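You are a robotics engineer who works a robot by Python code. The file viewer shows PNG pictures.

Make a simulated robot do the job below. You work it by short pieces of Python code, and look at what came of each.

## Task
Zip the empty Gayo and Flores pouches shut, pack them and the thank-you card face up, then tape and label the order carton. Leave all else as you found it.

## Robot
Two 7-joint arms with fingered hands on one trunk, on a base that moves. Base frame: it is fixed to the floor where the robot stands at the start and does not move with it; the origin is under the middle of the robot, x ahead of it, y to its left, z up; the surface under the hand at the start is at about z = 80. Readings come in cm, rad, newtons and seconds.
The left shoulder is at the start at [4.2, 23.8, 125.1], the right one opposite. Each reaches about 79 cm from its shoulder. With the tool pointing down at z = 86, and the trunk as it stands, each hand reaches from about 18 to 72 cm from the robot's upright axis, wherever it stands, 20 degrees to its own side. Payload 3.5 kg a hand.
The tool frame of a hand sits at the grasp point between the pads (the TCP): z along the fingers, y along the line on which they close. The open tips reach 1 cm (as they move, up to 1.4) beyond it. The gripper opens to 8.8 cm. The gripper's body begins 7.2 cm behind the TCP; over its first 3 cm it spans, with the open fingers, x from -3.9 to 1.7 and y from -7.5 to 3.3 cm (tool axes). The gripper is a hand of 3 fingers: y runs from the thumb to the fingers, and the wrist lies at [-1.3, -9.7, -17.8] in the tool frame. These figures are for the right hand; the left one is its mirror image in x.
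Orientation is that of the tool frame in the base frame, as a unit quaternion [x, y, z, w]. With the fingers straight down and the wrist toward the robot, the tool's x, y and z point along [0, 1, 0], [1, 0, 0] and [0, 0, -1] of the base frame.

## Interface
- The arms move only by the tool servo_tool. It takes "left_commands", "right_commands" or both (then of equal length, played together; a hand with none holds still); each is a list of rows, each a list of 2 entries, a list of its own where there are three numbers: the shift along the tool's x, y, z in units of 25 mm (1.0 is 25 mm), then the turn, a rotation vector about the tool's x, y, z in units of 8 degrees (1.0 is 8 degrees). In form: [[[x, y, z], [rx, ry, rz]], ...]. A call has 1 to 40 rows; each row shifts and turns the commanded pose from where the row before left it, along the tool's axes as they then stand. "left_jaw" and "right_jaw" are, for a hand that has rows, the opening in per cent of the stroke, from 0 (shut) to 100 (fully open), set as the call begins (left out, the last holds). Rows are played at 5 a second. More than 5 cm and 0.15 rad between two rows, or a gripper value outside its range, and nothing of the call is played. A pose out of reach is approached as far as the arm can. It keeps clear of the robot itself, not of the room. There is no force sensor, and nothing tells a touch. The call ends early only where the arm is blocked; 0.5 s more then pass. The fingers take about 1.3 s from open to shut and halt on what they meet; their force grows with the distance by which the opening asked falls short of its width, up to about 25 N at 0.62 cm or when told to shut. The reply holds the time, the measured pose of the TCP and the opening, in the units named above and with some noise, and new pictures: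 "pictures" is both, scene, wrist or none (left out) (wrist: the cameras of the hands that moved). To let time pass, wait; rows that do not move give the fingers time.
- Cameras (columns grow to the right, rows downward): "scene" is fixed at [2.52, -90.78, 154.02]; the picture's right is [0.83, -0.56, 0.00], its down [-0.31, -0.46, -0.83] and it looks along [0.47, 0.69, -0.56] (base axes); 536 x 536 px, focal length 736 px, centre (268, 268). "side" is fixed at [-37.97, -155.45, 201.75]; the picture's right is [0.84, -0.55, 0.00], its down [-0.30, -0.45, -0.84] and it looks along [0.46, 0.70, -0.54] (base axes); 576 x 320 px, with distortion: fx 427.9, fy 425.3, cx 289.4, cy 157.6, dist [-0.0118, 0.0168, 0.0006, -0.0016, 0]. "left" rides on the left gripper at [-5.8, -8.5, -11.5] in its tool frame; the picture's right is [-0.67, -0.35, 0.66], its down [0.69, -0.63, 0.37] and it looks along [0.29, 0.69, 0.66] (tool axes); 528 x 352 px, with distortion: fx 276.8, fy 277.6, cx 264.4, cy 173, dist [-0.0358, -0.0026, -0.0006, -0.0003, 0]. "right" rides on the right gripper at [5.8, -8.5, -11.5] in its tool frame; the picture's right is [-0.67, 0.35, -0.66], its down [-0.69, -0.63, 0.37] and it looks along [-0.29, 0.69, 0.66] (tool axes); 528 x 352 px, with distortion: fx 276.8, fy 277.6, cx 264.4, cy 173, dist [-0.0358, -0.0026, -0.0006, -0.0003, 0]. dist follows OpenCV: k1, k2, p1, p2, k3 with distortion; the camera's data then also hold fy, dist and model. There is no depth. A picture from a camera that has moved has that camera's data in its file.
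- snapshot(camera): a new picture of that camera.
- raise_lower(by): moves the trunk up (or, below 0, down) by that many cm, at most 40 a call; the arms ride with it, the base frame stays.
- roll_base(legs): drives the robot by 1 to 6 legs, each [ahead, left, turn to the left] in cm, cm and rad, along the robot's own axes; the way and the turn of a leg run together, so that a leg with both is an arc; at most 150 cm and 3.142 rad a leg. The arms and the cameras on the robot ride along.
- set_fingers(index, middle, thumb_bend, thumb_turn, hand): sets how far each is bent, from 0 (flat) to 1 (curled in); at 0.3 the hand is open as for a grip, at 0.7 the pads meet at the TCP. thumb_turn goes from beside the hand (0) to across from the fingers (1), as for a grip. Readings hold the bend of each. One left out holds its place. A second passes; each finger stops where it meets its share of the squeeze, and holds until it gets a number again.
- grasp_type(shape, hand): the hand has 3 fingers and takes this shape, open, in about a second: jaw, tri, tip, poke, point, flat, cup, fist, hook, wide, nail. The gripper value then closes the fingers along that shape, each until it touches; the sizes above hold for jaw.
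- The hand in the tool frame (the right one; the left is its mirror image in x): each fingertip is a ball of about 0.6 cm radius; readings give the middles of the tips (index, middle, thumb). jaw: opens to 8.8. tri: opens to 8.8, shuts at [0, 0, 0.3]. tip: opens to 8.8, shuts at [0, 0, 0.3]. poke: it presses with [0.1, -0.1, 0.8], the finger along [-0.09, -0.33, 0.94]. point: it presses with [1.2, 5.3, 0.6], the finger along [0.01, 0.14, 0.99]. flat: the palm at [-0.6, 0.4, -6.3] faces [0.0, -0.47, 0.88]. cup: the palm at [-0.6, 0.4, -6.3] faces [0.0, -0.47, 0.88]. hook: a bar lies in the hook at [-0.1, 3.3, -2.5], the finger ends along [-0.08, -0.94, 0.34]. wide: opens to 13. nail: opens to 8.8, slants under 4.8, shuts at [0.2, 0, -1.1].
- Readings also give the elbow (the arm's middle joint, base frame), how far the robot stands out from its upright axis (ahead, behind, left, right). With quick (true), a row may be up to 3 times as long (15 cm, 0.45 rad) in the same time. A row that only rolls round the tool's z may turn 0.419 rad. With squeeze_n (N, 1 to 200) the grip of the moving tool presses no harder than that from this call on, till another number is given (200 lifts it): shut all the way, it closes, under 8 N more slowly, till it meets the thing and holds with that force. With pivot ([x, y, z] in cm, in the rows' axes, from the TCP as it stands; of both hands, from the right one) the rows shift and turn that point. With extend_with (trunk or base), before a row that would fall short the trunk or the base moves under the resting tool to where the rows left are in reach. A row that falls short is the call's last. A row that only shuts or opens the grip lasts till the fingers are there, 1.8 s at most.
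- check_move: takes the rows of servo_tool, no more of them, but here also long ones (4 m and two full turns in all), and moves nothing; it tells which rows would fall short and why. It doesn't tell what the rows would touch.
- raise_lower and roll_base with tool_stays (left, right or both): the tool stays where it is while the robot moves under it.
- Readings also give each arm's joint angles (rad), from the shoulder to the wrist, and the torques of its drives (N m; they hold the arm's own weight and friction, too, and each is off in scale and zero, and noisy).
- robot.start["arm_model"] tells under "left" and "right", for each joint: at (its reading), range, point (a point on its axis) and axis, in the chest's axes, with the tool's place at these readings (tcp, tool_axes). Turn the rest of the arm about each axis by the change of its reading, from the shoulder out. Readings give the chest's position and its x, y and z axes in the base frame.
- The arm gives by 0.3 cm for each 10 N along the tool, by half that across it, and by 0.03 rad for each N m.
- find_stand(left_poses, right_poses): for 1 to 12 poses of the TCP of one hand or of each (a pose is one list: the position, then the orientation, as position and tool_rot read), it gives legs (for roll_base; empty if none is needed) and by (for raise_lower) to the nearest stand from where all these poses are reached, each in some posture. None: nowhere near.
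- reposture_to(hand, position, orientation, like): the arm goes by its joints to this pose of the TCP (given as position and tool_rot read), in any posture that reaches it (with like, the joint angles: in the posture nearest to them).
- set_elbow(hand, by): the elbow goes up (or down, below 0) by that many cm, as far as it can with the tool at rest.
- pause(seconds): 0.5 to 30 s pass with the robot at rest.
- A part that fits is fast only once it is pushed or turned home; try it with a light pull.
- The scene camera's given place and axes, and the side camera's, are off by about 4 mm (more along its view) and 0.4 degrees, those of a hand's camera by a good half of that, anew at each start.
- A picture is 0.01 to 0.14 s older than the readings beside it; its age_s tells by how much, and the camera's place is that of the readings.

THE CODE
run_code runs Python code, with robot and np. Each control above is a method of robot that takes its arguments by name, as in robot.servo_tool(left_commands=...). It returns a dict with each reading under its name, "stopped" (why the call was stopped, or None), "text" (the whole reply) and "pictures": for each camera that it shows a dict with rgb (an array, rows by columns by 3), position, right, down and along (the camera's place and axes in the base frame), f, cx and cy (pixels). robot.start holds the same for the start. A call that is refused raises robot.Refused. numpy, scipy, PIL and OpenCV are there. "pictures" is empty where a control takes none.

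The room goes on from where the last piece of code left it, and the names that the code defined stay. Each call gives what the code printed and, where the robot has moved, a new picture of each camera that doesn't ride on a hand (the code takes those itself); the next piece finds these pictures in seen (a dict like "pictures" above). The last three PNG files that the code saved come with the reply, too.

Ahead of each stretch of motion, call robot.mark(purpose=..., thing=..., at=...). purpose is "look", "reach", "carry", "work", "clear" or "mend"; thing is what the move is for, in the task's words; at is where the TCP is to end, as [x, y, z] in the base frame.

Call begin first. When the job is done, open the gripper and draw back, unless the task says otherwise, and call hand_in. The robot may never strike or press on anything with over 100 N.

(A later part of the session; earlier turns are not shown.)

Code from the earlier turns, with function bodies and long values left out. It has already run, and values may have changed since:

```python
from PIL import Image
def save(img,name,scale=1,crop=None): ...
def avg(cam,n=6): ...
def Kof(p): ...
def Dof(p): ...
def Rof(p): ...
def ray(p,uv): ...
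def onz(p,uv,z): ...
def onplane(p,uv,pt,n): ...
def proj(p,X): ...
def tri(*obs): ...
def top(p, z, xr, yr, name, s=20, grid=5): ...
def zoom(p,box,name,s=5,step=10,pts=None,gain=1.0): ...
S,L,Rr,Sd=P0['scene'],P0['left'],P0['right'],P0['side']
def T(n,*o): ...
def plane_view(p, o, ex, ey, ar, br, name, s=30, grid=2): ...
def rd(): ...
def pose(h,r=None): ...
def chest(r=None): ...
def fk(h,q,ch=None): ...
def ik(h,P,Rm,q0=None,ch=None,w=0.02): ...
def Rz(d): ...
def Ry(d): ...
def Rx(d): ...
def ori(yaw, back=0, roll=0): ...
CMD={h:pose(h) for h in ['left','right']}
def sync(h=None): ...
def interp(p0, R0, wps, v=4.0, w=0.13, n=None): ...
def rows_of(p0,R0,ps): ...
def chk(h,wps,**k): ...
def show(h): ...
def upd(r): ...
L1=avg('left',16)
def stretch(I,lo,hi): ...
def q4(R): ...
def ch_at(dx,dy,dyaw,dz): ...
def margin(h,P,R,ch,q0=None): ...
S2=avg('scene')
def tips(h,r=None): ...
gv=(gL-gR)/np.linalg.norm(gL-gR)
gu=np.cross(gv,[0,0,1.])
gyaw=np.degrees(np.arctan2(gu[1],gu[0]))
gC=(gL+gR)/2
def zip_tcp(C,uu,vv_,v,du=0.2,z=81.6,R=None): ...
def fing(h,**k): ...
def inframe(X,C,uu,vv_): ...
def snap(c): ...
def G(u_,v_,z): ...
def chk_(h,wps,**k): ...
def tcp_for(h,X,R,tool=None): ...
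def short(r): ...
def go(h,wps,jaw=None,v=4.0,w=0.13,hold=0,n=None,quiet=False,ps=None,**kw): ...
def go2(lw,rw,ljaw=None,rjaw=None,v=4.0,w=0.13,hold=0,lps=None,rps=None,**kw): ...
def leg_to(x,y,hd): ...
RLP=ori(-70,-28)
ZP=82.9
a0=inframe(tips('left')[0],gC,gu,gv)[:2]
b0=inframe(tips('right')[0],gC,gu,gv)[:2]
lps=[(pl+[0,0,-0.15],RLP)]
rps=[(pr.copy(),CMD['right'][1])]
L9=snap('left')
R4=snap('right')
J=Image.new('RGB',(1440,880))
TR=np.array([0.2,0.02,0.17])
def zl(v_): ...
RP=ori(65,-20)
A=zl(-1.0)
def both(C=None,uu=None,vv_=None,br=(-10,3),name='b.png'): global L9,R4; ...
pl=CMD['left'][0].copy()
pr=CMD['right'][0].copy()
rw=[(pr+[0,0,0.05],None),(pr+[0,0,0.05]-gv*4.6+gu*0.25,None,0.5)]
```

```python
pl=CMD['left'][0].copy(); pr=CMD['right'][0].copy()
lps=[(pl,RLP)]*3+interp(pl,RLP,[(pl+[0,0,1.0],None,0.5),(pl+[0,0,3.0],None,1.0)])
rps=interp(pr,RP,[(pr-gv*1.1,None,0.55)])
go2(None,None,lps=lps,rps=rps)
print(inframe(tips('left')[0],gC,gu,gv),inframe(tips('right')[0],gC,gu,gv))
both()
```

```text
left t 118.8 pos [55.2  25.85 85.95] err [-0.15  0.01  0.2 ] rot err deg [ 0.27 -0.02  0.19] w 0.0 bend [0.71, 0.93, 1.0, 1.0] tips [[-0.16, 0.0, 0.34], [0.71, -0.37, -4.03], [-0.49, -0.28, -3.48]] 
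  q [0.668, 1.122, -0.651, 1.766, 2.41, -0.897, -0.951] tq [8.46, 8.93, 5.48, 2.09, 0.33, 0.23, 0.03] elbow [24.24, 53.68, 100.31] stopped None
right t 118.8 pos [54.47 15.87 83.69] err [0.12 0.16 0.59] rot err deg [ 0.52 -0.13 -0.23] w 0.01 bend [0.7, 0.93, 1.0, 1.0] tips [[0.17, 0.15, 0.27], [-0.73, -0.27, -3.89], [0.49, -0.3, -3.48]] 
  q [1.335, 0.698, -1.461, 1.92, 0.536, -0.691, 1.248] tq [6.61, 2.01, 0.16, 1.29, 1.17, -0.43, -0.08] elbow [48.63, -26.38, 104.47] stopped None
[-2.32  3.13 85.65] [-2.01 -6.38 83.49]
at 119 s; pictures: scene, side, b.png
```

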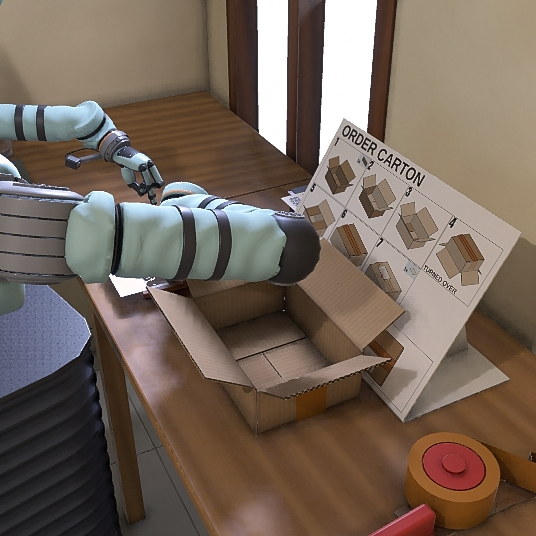

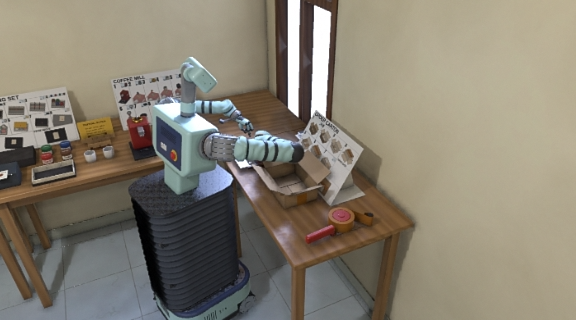

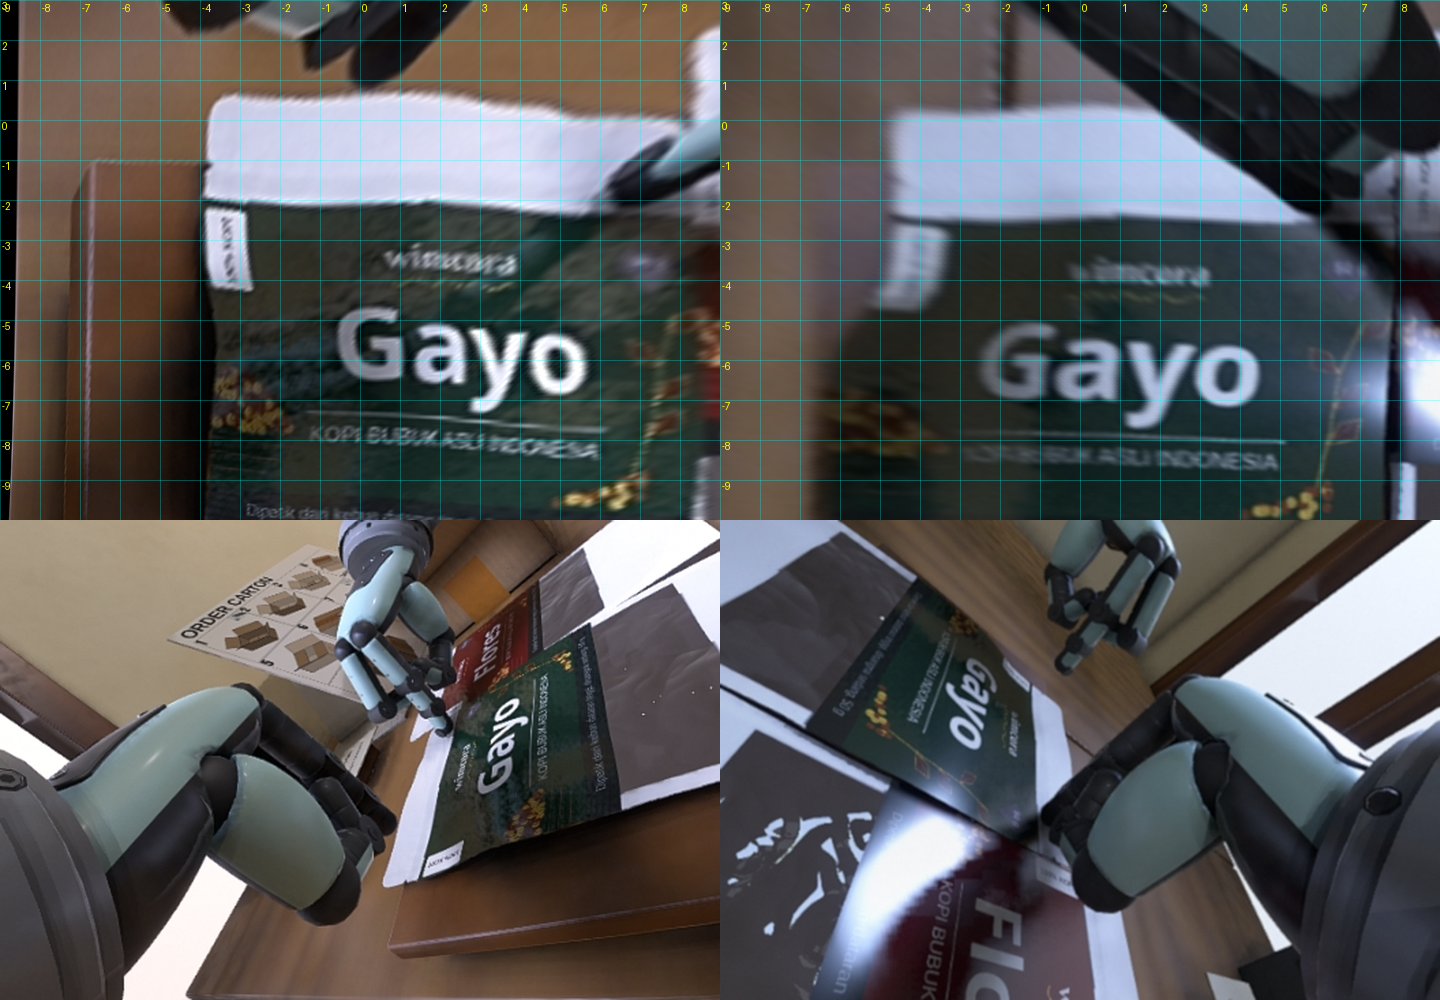

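```python
def presses(h,pts,R,tool,zs=83.45,up=0.9,depth=0.65,holdn=2):
    ps=[]
    for q in pts:
        q=np.array([q[0],q[1],0.])
        a=tcp_for(h,q+[0,0,zs+up],R,tool); b=tcp_for(h,q+[0,0,zs-depth],R,tool)
        ps+=[(a,R),(b,R)]+[(b,R)]*holdn+[(a,R)]
    return ps
TL=np.array([-0.19,0.05,0.28])
vs=[-2.3,-1.4,-0.5,0.4,1.3,2.2,3.1,3.8]
pts=[G(-1.8,v_,0) for v_ in vs]
ps=presses('left',pts,RLP,TL)
pre=interp(*CMD['left'],[(ps[0][0]+[0,0,0.6],RLP)],v=3)
robot.mark(purpose='work',thing='Gayo pouch zip',at=ps[-2][0].tolist())
go('left',None,ps=pre+ps[:19])
print(inframe(tips('left')[0],gC,gu,gv),inframe(tips('right')[0],gC,gu,gv))
both()
```

```text
left t 123.8 pos [55.14 22.82 83.6 ] err [-0.32 -0.29  0.58] rot err deg [-0.08 -0.11  0.09] w 0.0 bend [0.7, 0.93, 1.0, 1.0] tips [[-0.16, 0.15, 0.35], [0.71, -0.37, -4.03], [-0.49, -0.28, -3.48]] 
  q [0.681, 1.049, -0.716, 1.758, 2.321, -0.826, -0.955] tq [5.52, 8.64, 2.46, -0.91, -1.21, -0.3, -0.2] elbow [25.17, 52.39, 98.47] stopped None
[-2.   -0.02 83.36] [-2.14 -6.62 83.33]
at 124 s; pictures: scene, side, b.png
```

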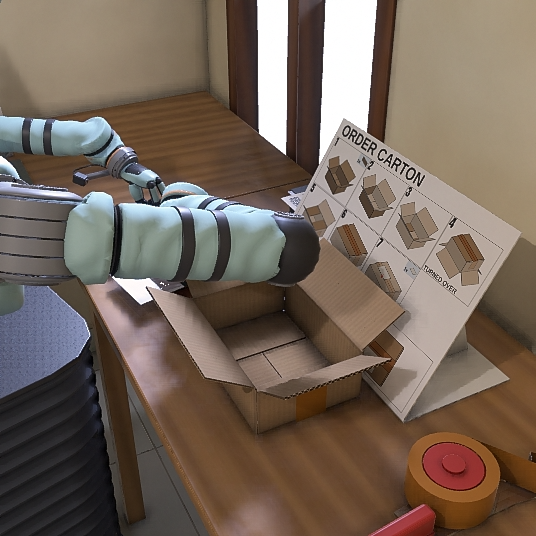

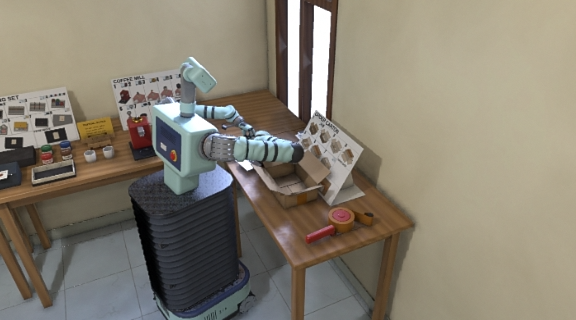

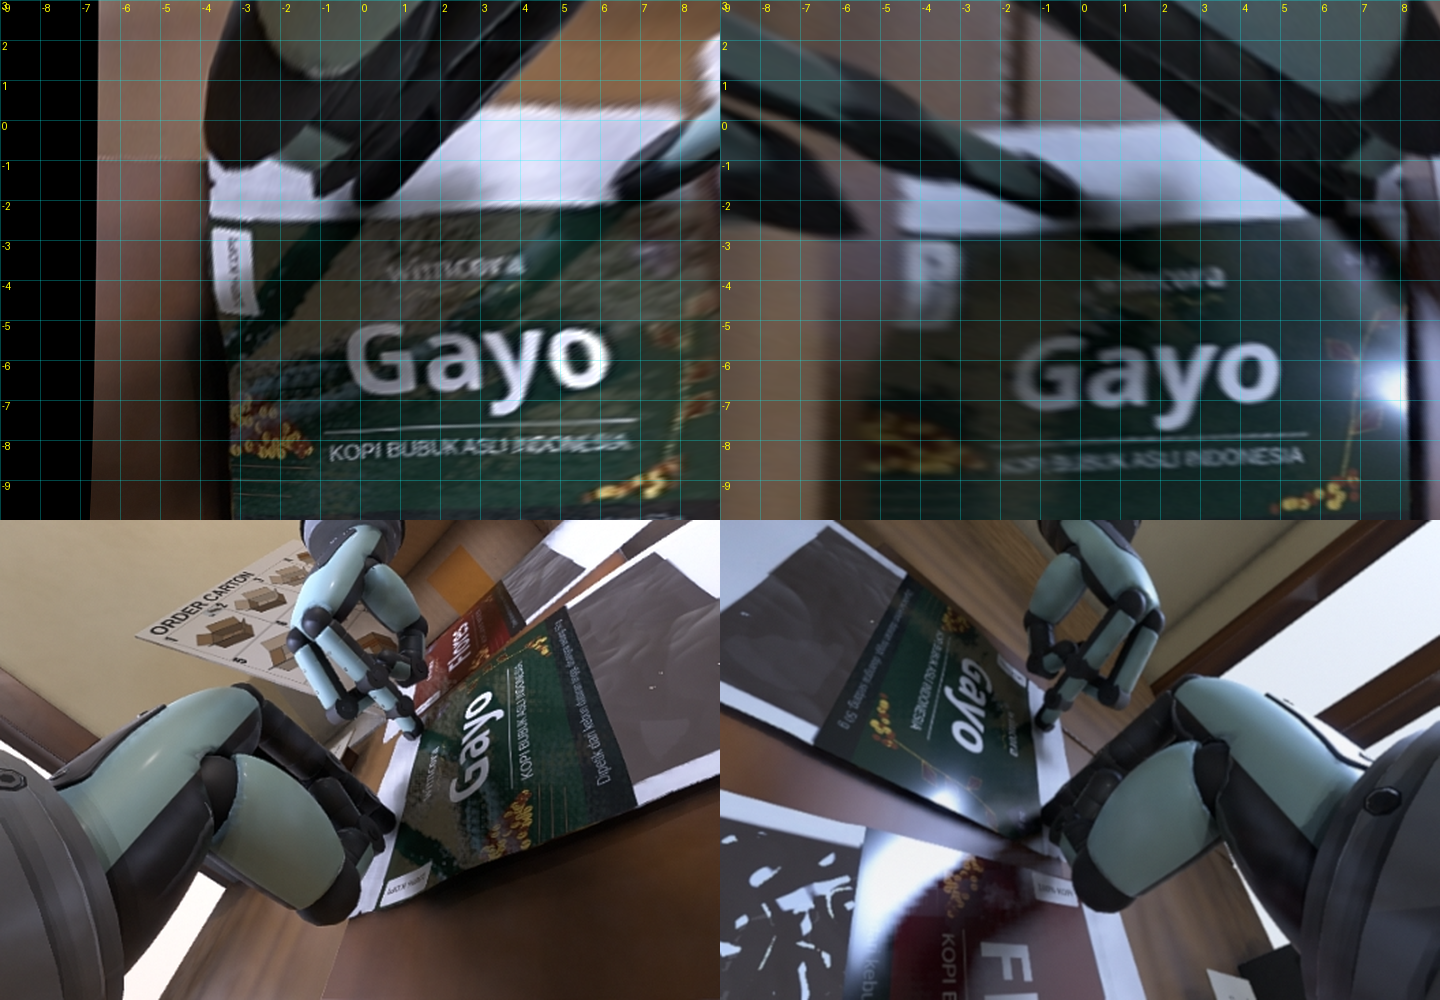

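```python
pts=[G(-1.85-0.04*v_,v_+0.3,0) for v_ in [0.9,1.8,2.6,3.3]]
ps=presses('left',pts,RLP,TL)
go('left',None,ps=[(CMD['left'][0]+[0,0,1.55],RLP)]+ps[:-1])
print(inframe(tips('left')[0],gC,gu,gv),inframe(tips('right')[0],gC,gu,gv))
both()
```

```text
left t 128.7 pos [55.33 26.34 83.69] err [-0.28  0.03  0.67] rot err deg [ 0.17 -0.07  0.08] w 0.0 bend [0.71, 0.93, 1.0, 1.0] tips [[-0.13, -0.03, 0.36], [0.71, -0.37, -4.03], [-0.49, -0.28, -3.48]] 
  q [0.641, 1.072, -0.649, 1.698, 2.416, -0.925, -1.012] tq [5.79, 7.87, 2.28, -0.02, -1.24, -0.03, -0.16] elbow [24.12, 53.0, 98.85] stopped None
[-2.22  3.66 83.36] [-2.04 -6.34 83.4 ]
at 129 s; pictures: scene, side, b.png
```

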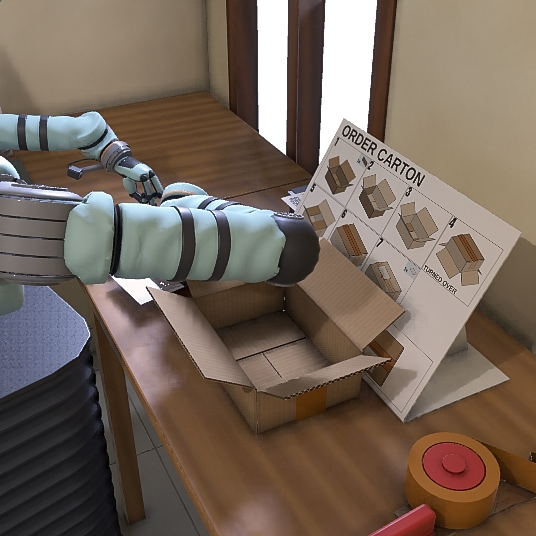

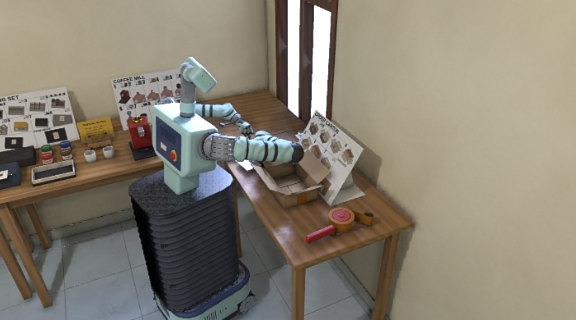

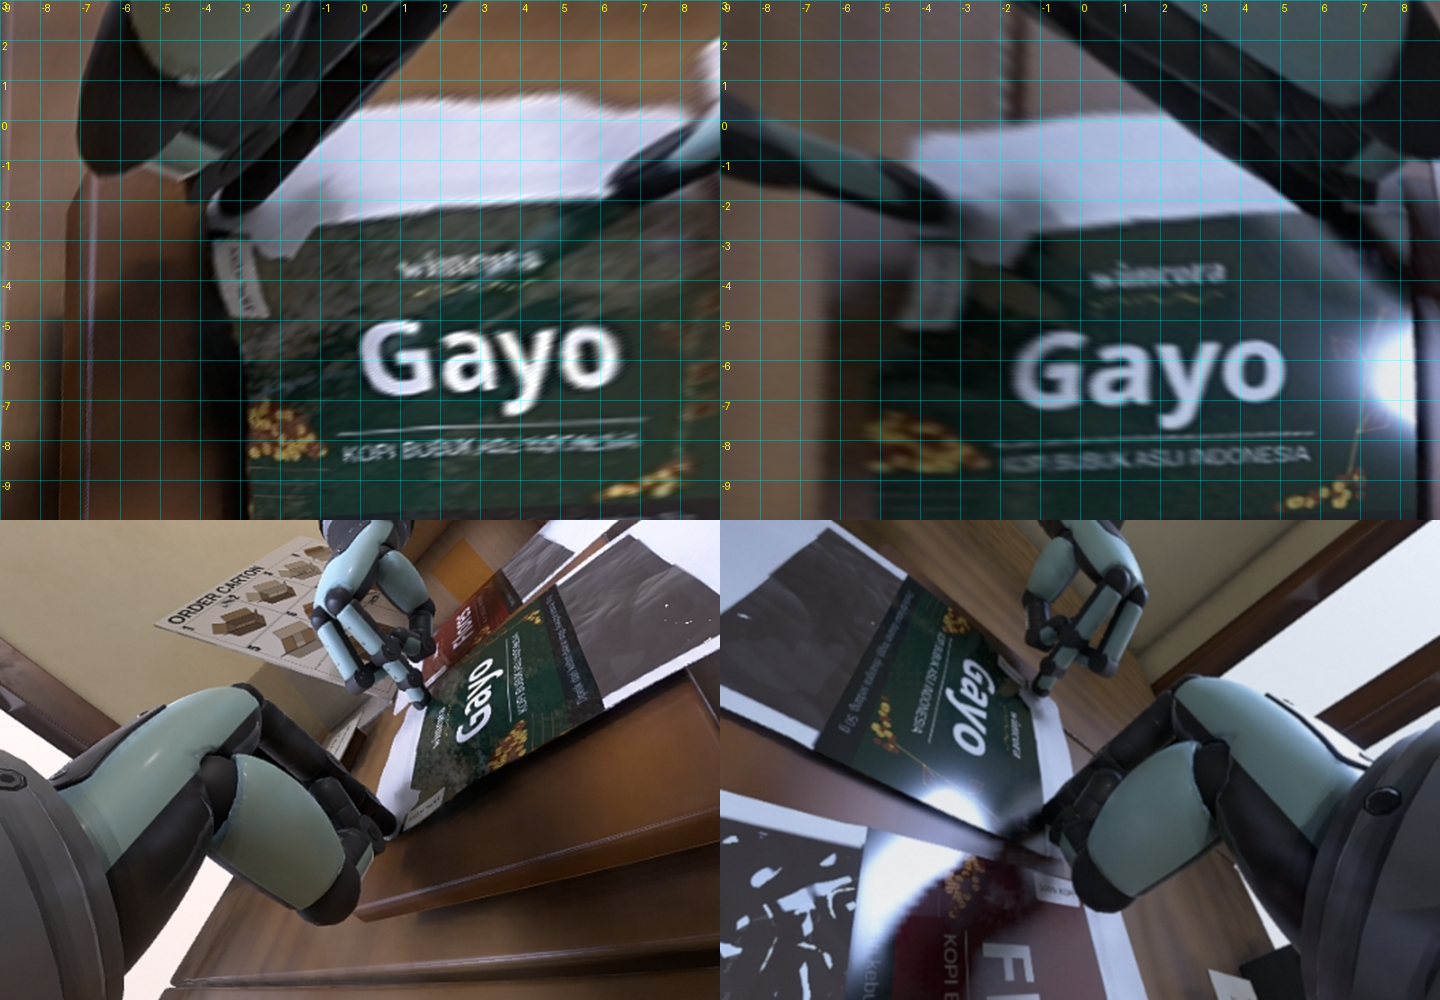

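```python
pts=[G(-1.7,v_,0) for v_ in [-7.1,-7.75]]
ps=presses('right',pts,RP,TR)
pr=CMD['right'][0].copy()
go('right',None,ps=[(pr+[0,0,1.4],RP)]+ps[:-1])
print(inframe(tips('right')[0],gC,gu,gv)); both(name='a.png')
pl=CMD['left'][0].copy(); pr=CMD['right'][0].copy()
robot.mark(purpose='clear',thing='Gayo pouch',at=(pr+[0,0,5]).tolist())
go2([(pl+[0,0,1.2],None,0.6),(pl+[0,0,4],None,1.5)],[(pr+[0,0,1.2],None,0.6),(pr+[0,0,5],None,2)])
both(br=(-16,4))
```

```text
right t 131.7 pos [54.55 14.7  83.75] err [-0.18  0.09  0.8 ] rot err deg [0.54 0.06 0.06] w 0.01 bend [0.71, 0.93, 1.0, 1.0] tips [[0.22, 0.04, 0.21], [-0.73, -0.27, -3.89], [0.49, -0.3, -3.48]] 
  q [1.339, 0.733, -1.475, 1.932, 0.527, -0.66, 1.246] tq [5.75, 2.9, -1.39, -0.25, 0.96, -0.87, -0.23] elbow [48.82, -27.52, 104.94] stopped None
[-1.9  -7.64 83.57]
left t 133.6 pos [55.43 26.46 87.32] err [-0.18  0.15  0.3 ] rot err deg [ 0.16 -0.04  0.19] w 0.0 bend [0.72, 0.93, 1.0, 1.0] tips [[-0.29, -0.28, 0.15], [0.71, -0.37, -4.03], [-0.45, -0.25, -3.42]] 
  q [0.682, 1.145, -0.644, 1.772, 2.435, -0.911, -0.935] tq [8.93, 8.35, 5.08, 2.23, 0.29, 0.32, 0.07] elbow [24.42, 54.02, 101.28] stopped None
right t 133.6 pos [54.78 14.78 88.08] err [0.05 0.17 0.13] rot err deg [ 0.24  0.26 -0.05] w 0.01 bend [0.71, 0.93, 1.0, 1.0] tips [[0.2, -0.03, 0.33], [-0.73, -0.27, -3.89], [0.49, -0.3, -3.48]] 
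  q [1.447, 0.78, -1.461, 2.005, 0.661, -0.712, 1.257] tq [10.18, 1.64, 7.77, 1.53, -0.27, 0.16, 0.04] elbow [49.19, -27.69, 108.43] stopped None
at 134 s; pictures: scene, side, a.png, b.png
```

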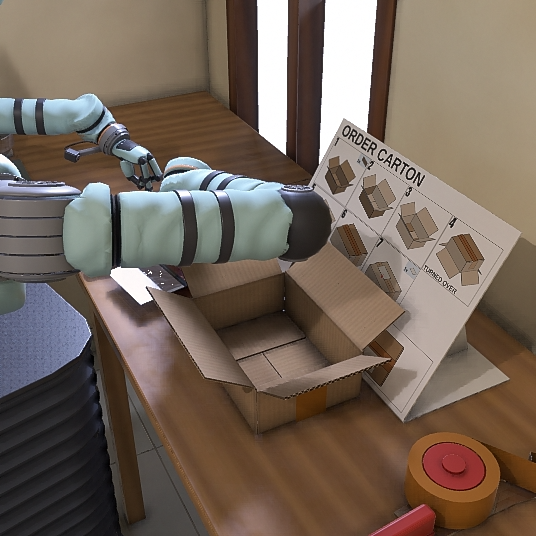

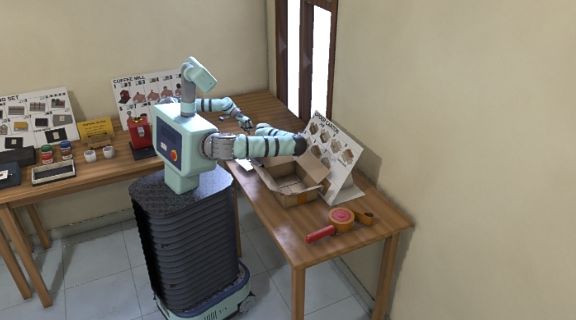

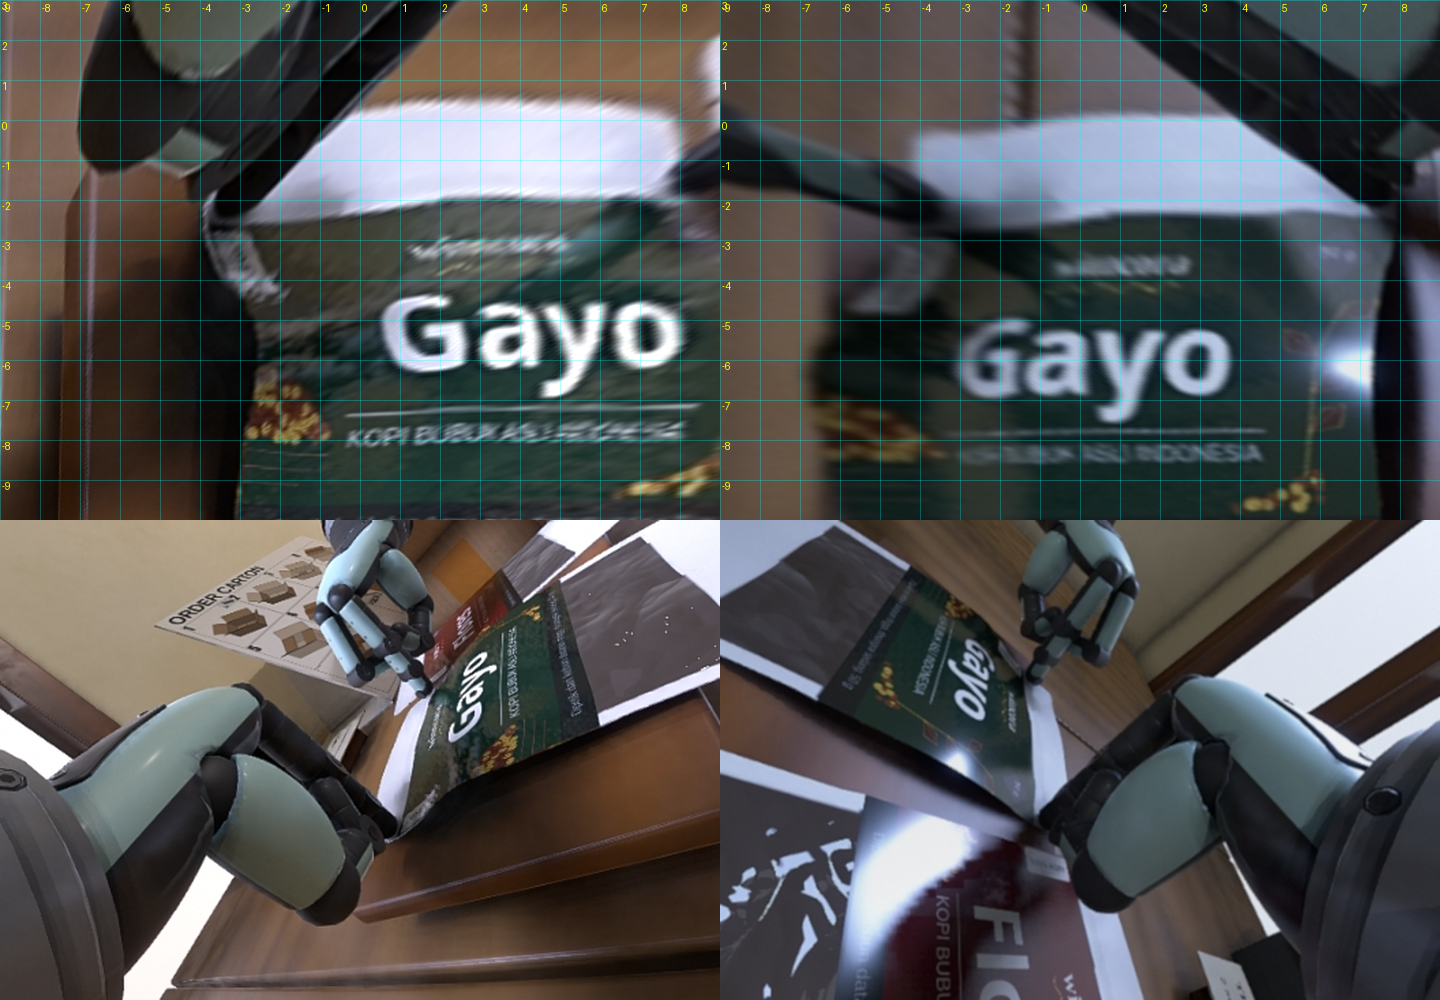

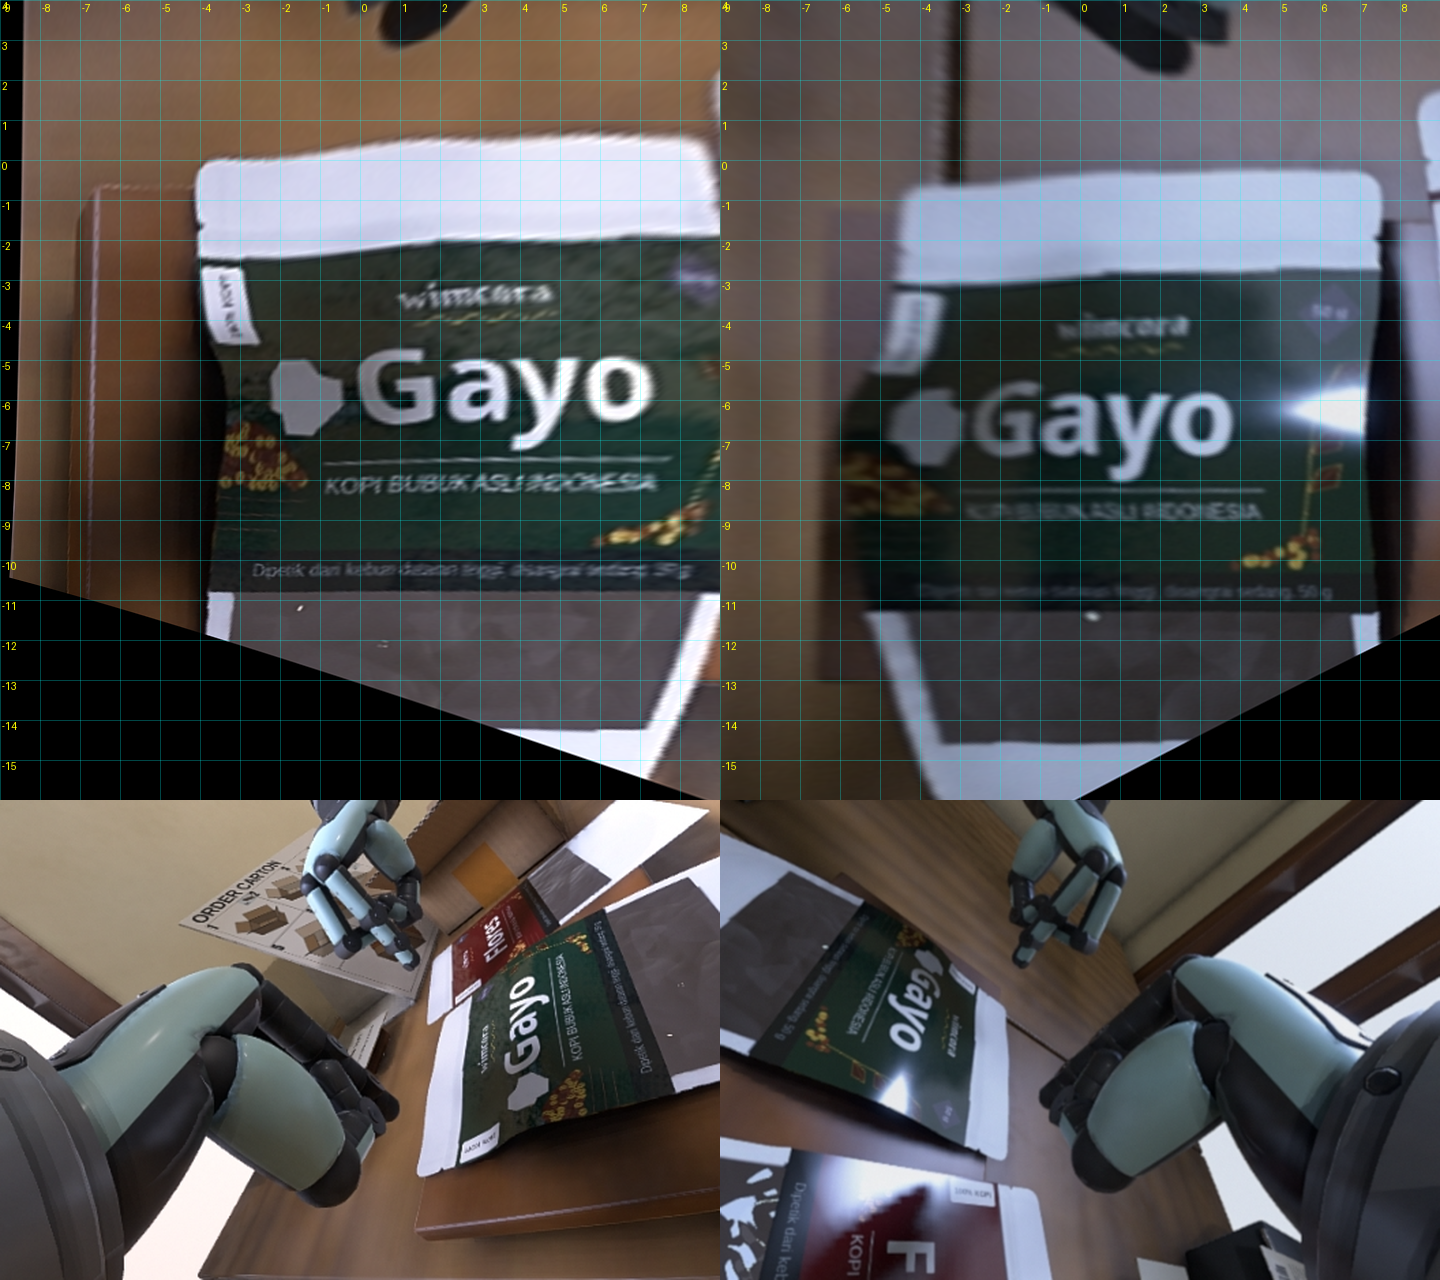

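```python
S6=snap('scene')
zoom(L9,(300,20,528,200),'a.png',s=6,gain=1.3)
zoom(R4,(0,200,330,352),'b.png',s=4,gain=1.3)
zoom(S6,(90,250,200,320),'c.png',s=10,step=5)
```

```text
at 134 s; pictures: a.png, b.png, c.png
```

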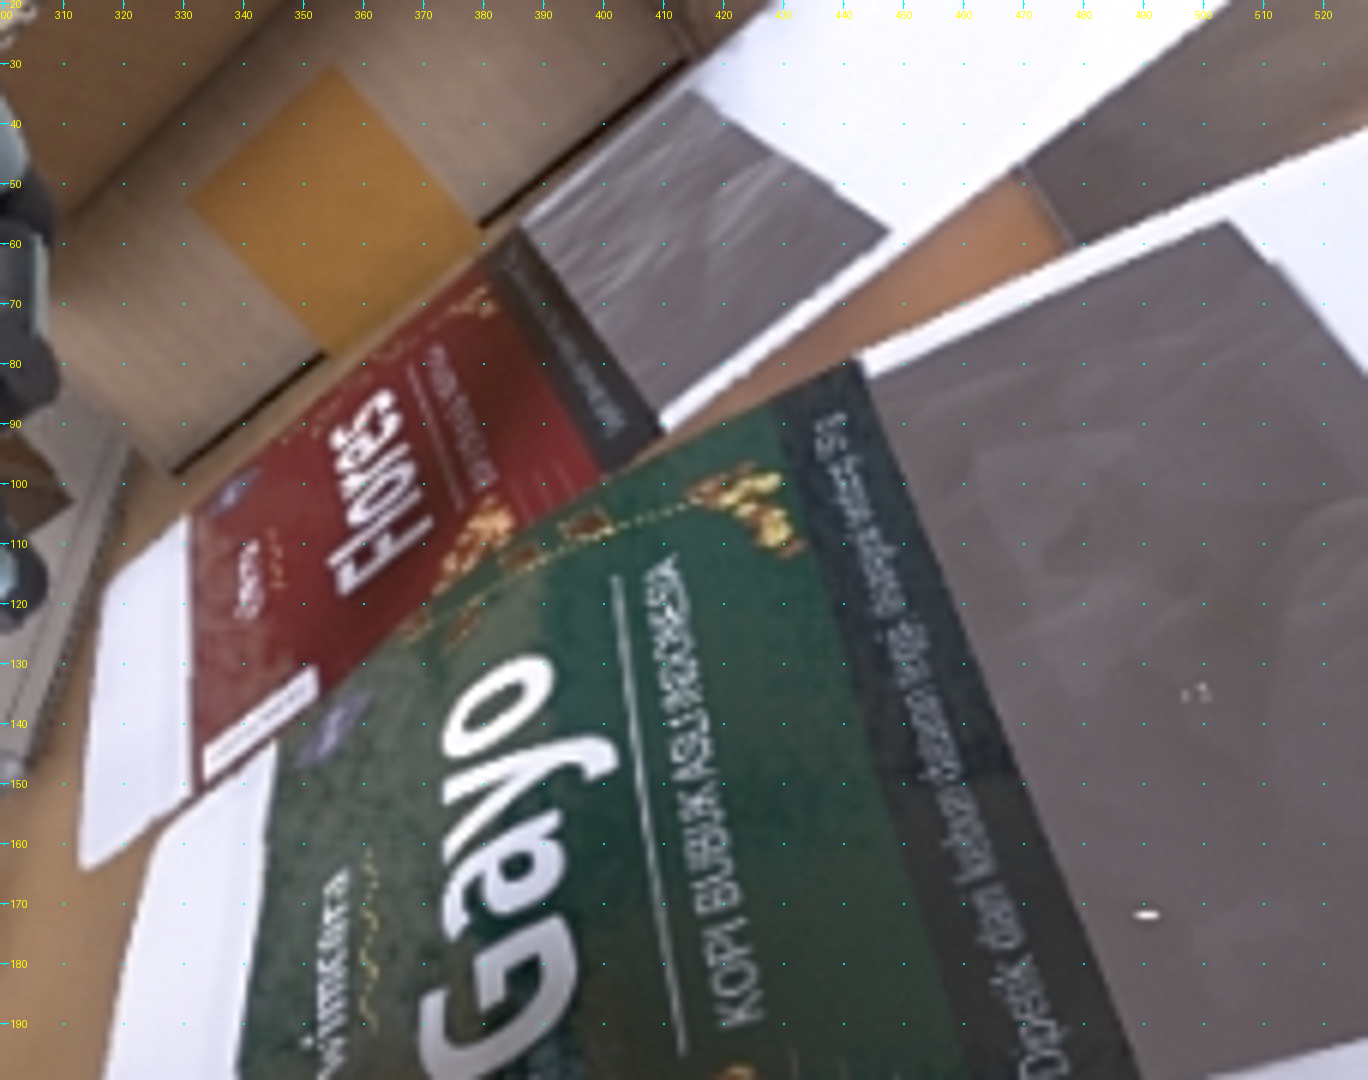

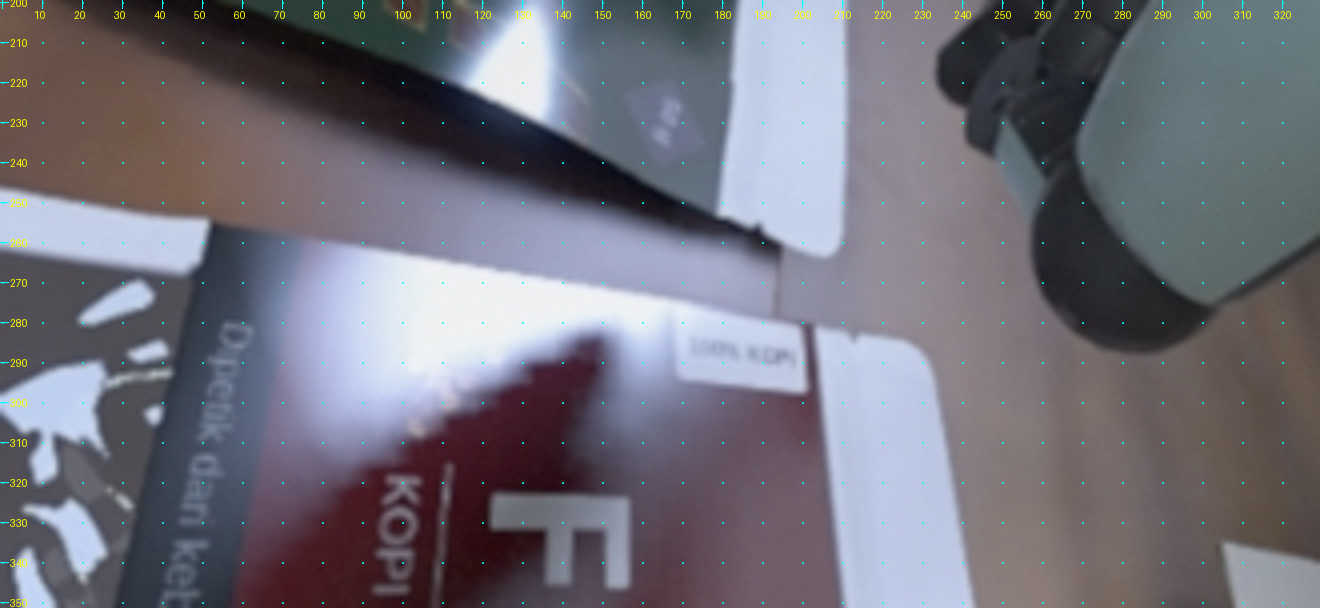

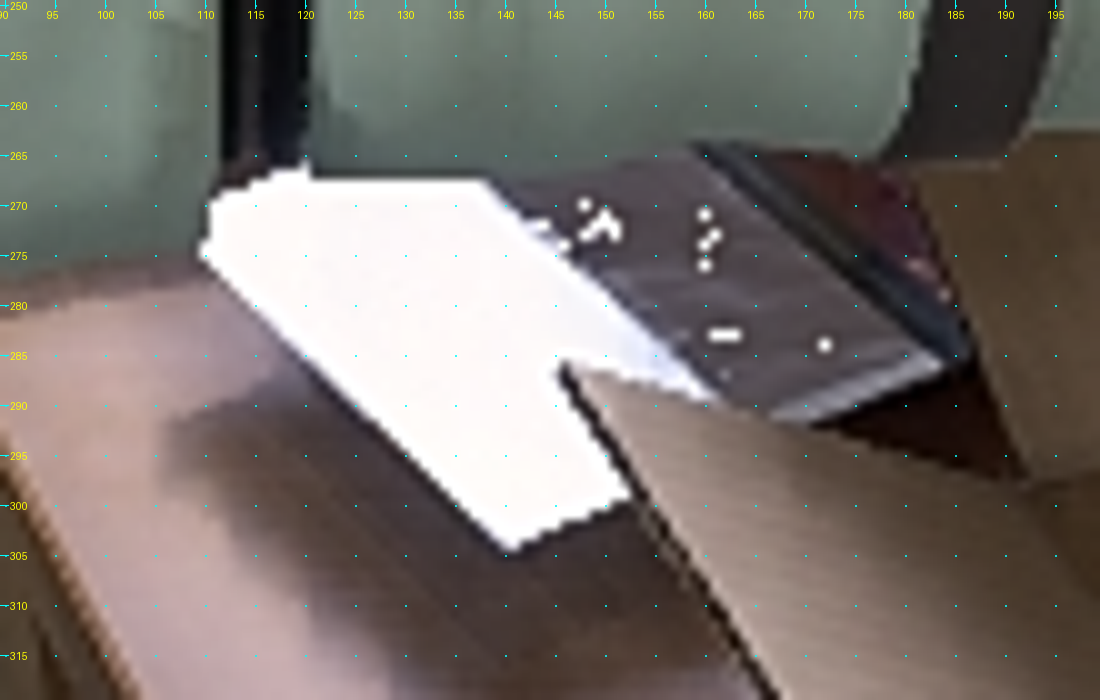

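```python
def g(X): return inframe(np.array(X),gC,gu,gv)
print('white L',g(T('',(L9,(331.3,152)),(R4,(203.3,280.7)))),g(onz(L9,(331.3,152),ZP)),g(onz(R4,(203.3,280.7),ZP)))
print('band L',g(T('',(L9,(410,92)),(R4,(52,254.5)))),g(onz(L9,(410,92),ZP)),g(onz(R4,(52,254.5),ZP)))
print('white R',g(onz(L9,(330.7,105),ZP)),'band R',g(onz(L9,(386,57),ZP)),g(onz(S6,(184,286),82.3)))
print('bottom',g(onz(S6,(109.5,275.5),82.3)),g(onz(S6,(140.5,304.5),82.3)),'orig',g(onz(S2,(100.5,259.7),82.3)),g(onz(S2,(120,296.5),82.3)))
print('rack far right',g(onz(L1,(432.7,85),82.72)),g(onz(L,(487.5,243.5),82.72)),'near',g(onz(L9,(469,47),82.72)))
```

```text
[55.58 13.76 83.03] [0.23 0.23]
white L [-0.6  -8.65 83.03] [-0.09 -9.2  82.9 ] [-0.78 -8.69 82.9 ]
 [47.38 13.25 83.08] [0.24 0.24]
band L [ -8.71 -10.01  83.08] [ -8.37 -10.51  82.9 ] [-8.92 -9.96 82.9 ]
white R [  2.   -21.46  82.9 ] band R [ -6.43 -22.62  82.9 ] [ -6.72 -22.29  82.3 ]
bottom [-16.78 -13.3   82.3 ] [-14.99 -23.74  82.3 ] orig [-16.61  -7.76  82.3 ] [-17.2  -20.04  82.3 ]
rack far right [ -1.25 -20.94  82.72] [ -1.03 -20.94  82.72] near [-13.12 -11.64  82.72]
at 134 s; pictures: none, as the robot has not moved
```

```python
RP2=ori(30,-12)
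fC=G(0.45,-14.68,0); fu=Rz(10)@gu; fv=Rz(10)@gv
XR=fC-fu*6.0-fv*1.5
a=G(-6,-0.2,0); b=G(-3.3,1.7,0)
lw=[(tcp_for('left',a+[0,0,85.3],RLP,TL),RLP,2.5),(tcp_for('left',a+[0,0,83.17],RLP,TL),RLP,0.6),(tcp_for('left',a+[0,0,83.16],RLP,TL),RLP),(tcp_for('left',b+[0,0,83.16],RLP,TL),RLP,0.7),(tcp_for('left',b+[0,0,84],RLP,TL),RLP,0.5),(tcp_for('left',b+[0,0,87],RLP,TL),RLP,1.5)]
rw=[(tcp_for('right',XR+[1,3,91],ori(45,-15),TR),ori(45,-15)),(tcp_for('right',XR+[0,0,87],RP2,TR),RP2,2)]
print(chk_('right',rw+[(tcp_for('right',XR+[0,0,83],RP2,TR),RP2,2),(tcp_for('right',XR+[-3,1,83],RP2,TR),RP2,2)]))
robot.mark(purpose='work',thing='Gayo pouch',at=lw[3][0].tolist())
go2(lw,rw)
both(C=G(0,-6,ZP),br=(-16,4))
```

```text
every row is in reach
left t 137.5 pos [53.76 24.58 87.54] err [-0.34  0.02  0.32] rot err deg [ 0.16 -0.04  0.19] w 0.0 bend [0.71, 0.93, 1.0, 1.0] tips [[-0.24, -0.02, 0.31], [0.71, -0.37, -4.03], [-0.5, -0.25, -3.58]] 
  q [0.675, 1.169, -0.675, 1.861, 2.377, -0.826, -0.906] tq [8.63, 8.01, 5.37, 1.86, 0.31, 0.28, 0.05] elbow [23.58, 54.08, 101.73] stopped None
right t 137.5 pos [50.2   5.54 87.34] err [0.03 0.01 0.18] rot err deg [ 0.24 -0.12  0.18] w 0.01 bend [0.71, 0.93, 1.0, 1.0] tips [[0.2, -0.03, 0.33], [-0.73, -0.27, -3.89], [0.49, -0.3, -3.48]] 
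  q [1.335, 0.805, -1.428, 2.381, 0.867, -1.731, 2.087] tq [8.39, 1.56, 6.4, 2.29, -0.6, -0.17, 0.06] elbow [48.23, -29.59, 106.18] stopped None
at 137 s; pictures: scene, side, b.png
```

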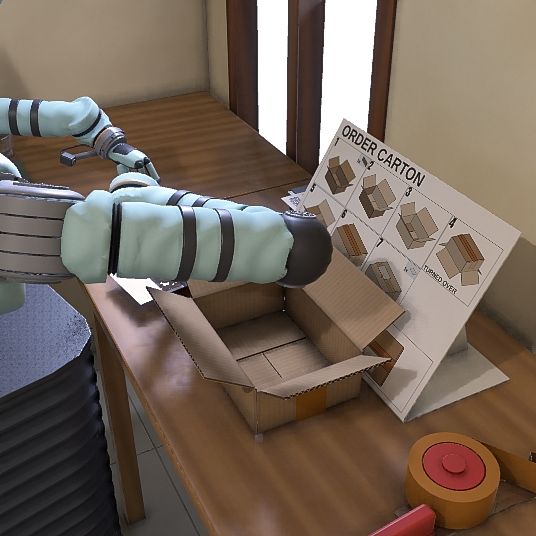

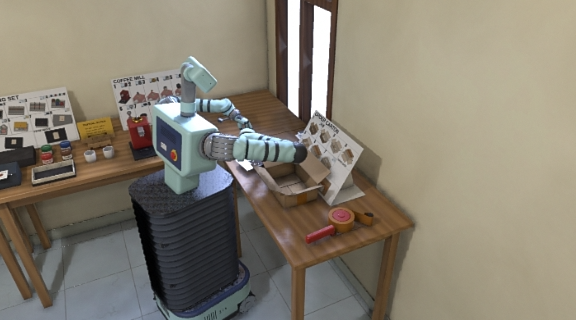

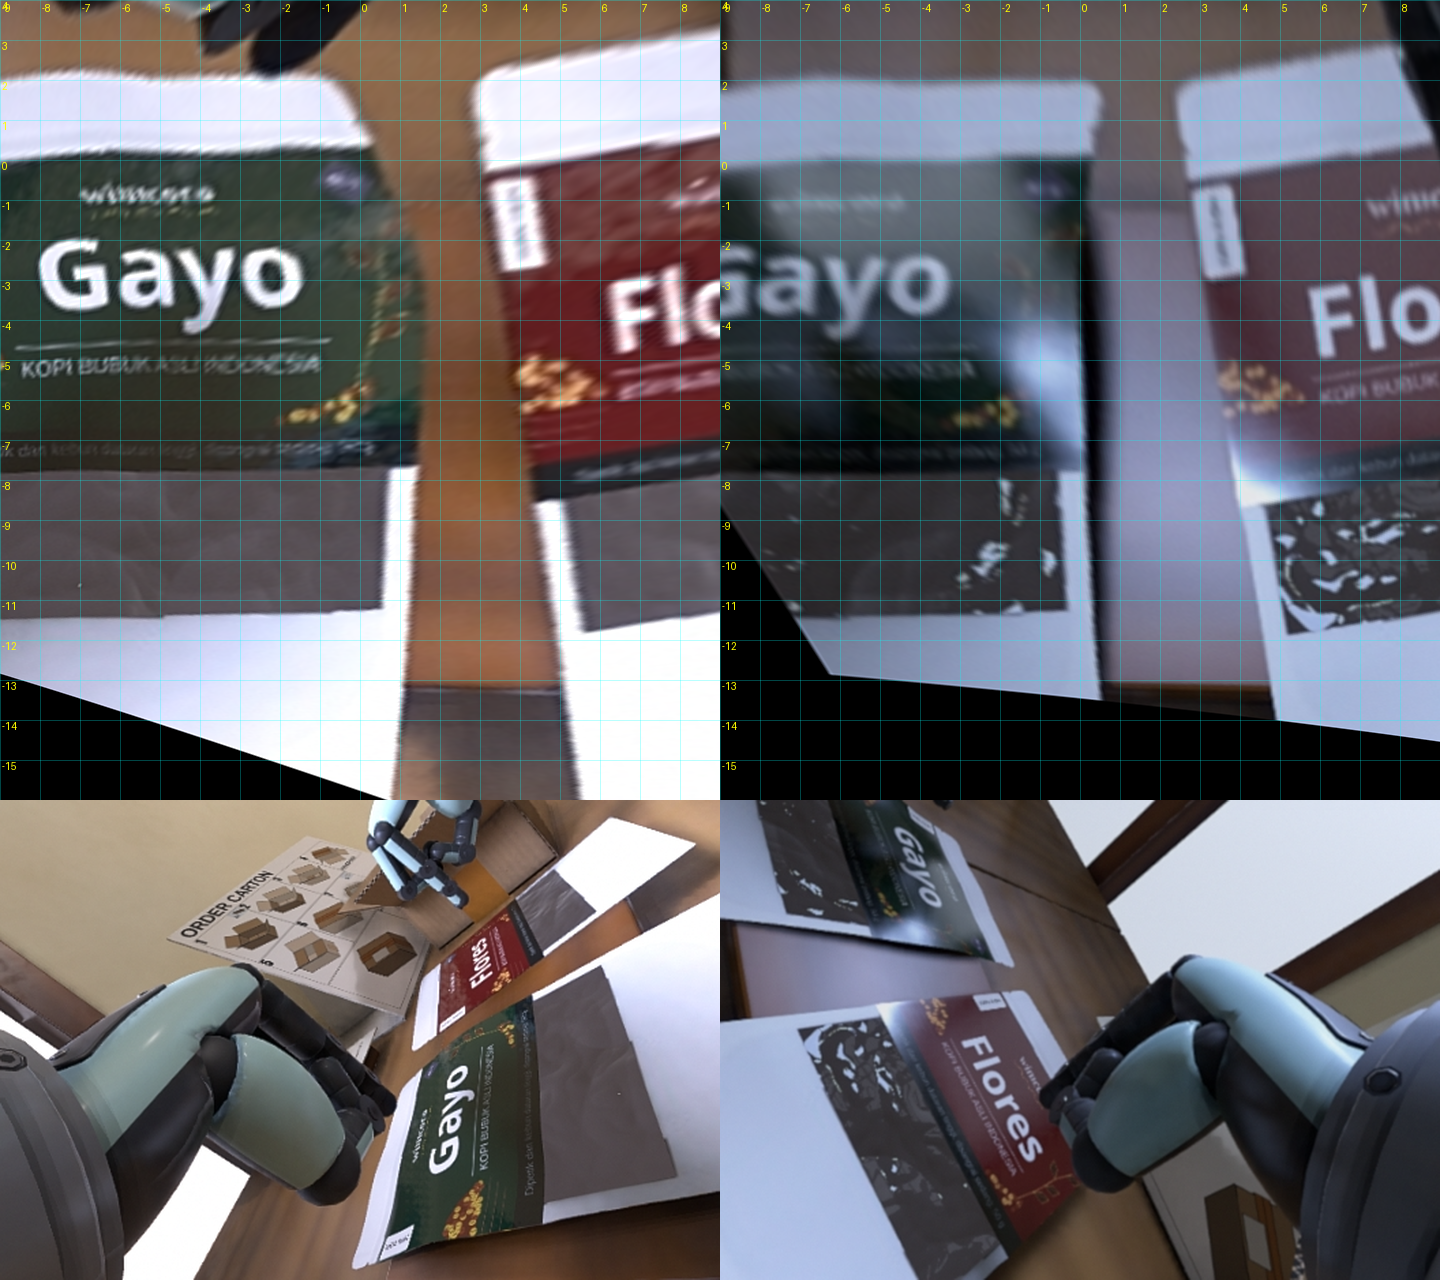

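```python
fC=G(0.55,-14.7,0)
def rigid(C0,y0,C1,y1,pu_,pv_,n):
    out=[]
    for i in range(1,n+1):
        s=i/n; R=Rz(gyaw+y0+(y1-y0)*s); out.append(C0+(C1-C0)*s+R@np.array([pu_,pv_,0]))
    return out
XL=fC-fu*2.5+fv*3.5; XR=fC-fu*6-fv*1.5; fC1=G(-2.45,-14.4,0)
zl_,zr_=83.17,83.25
lp=interp(*CMD['left'],[(tcp_for('left',XL+[0,0,85.5],RLP,TL),RLP,3.5),(tcp_for('left',XL+[0,0,zl_],RLP,TL),RLP,0.8)])
rp=interp(*CMD['right'],[(tcp_for('right',XR+[0,0,85.5],RP2,TR),RP2,0.5),(tcp_for('right',XR+[0,0,zr_],RP2,TR),RP2,0.8)])
n=max(len(lp),len(rp))+1; lp+=[lp[-1]]*(n-len(lp)); rp+=[rp[-1]]*(n-len(rp))
lp+=[(tcp_for('left',q+[0,0,zl_],RLP,TL),RLP) for q in rigid(fC,10,fC1,-1,-2.5,3.5,6)]
rp+=[(tcp_for('right',q+[0,0,zr_],RP2,TR),RP2) for q in rigid(fC,10,fC1,-1,-6,-1.5,6)]
robot.mark(purpose='work',thing='Flores pouch',at=lp[-1][0].tolist())
go2(None,None,lps=lp,rps=rp)
print(g(tips('left')[0]),g(tips('right')[0]))
both(C=G(0,-14.5,ZP),br=(-12,3))
```

```text
left t 140.6 pos [50.99 12.18 83.62] err [-0.21 -0.06  0.23] rot err deg [-0.08 -0.11  0.09] w 0.0 bend [0.71, 0.93, 1.0, 1.0] tips [[-0.24, -0.02, 0.31], [0.71, -0.37, -4.03], [-0.5, -0.25, -3.58]] 
  q [0.838, 0.998, -1.018, 2.014, 1.71, -0.459, -0.475] tq [7.54, 5.58, 3.32, 2.04, 0.01, -0.19, -0.02] elbow [28.62, 50.71, 99.43] stopped None
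right t 140.6 pos [47.2   7.44 83.74] err [0.15 0.17 0.33] rot err deg [ 0.29 -0.28  0.18] w 0.01 bend [0.71, 0.93, 1.0, 1.0] tips [[0.22, -0.02, 0.21], [-0.73, -0.27, -3.89], [0.49, -0.3, -3.48]] 
  q [1.248, 0.668, -1.494, 2.349, 0.778, -1.855, 2.175] tq [6.48, 1.25, 2.81, 2.25, 1.0, 0.19, -0.02] elbow [47.64, -27.03, 101.72] stopped None
[ -5.16 -10.92  83.34] [ -8.38 -15.61  83.53]
at 141 s; pictures: scene, side, b.png
```

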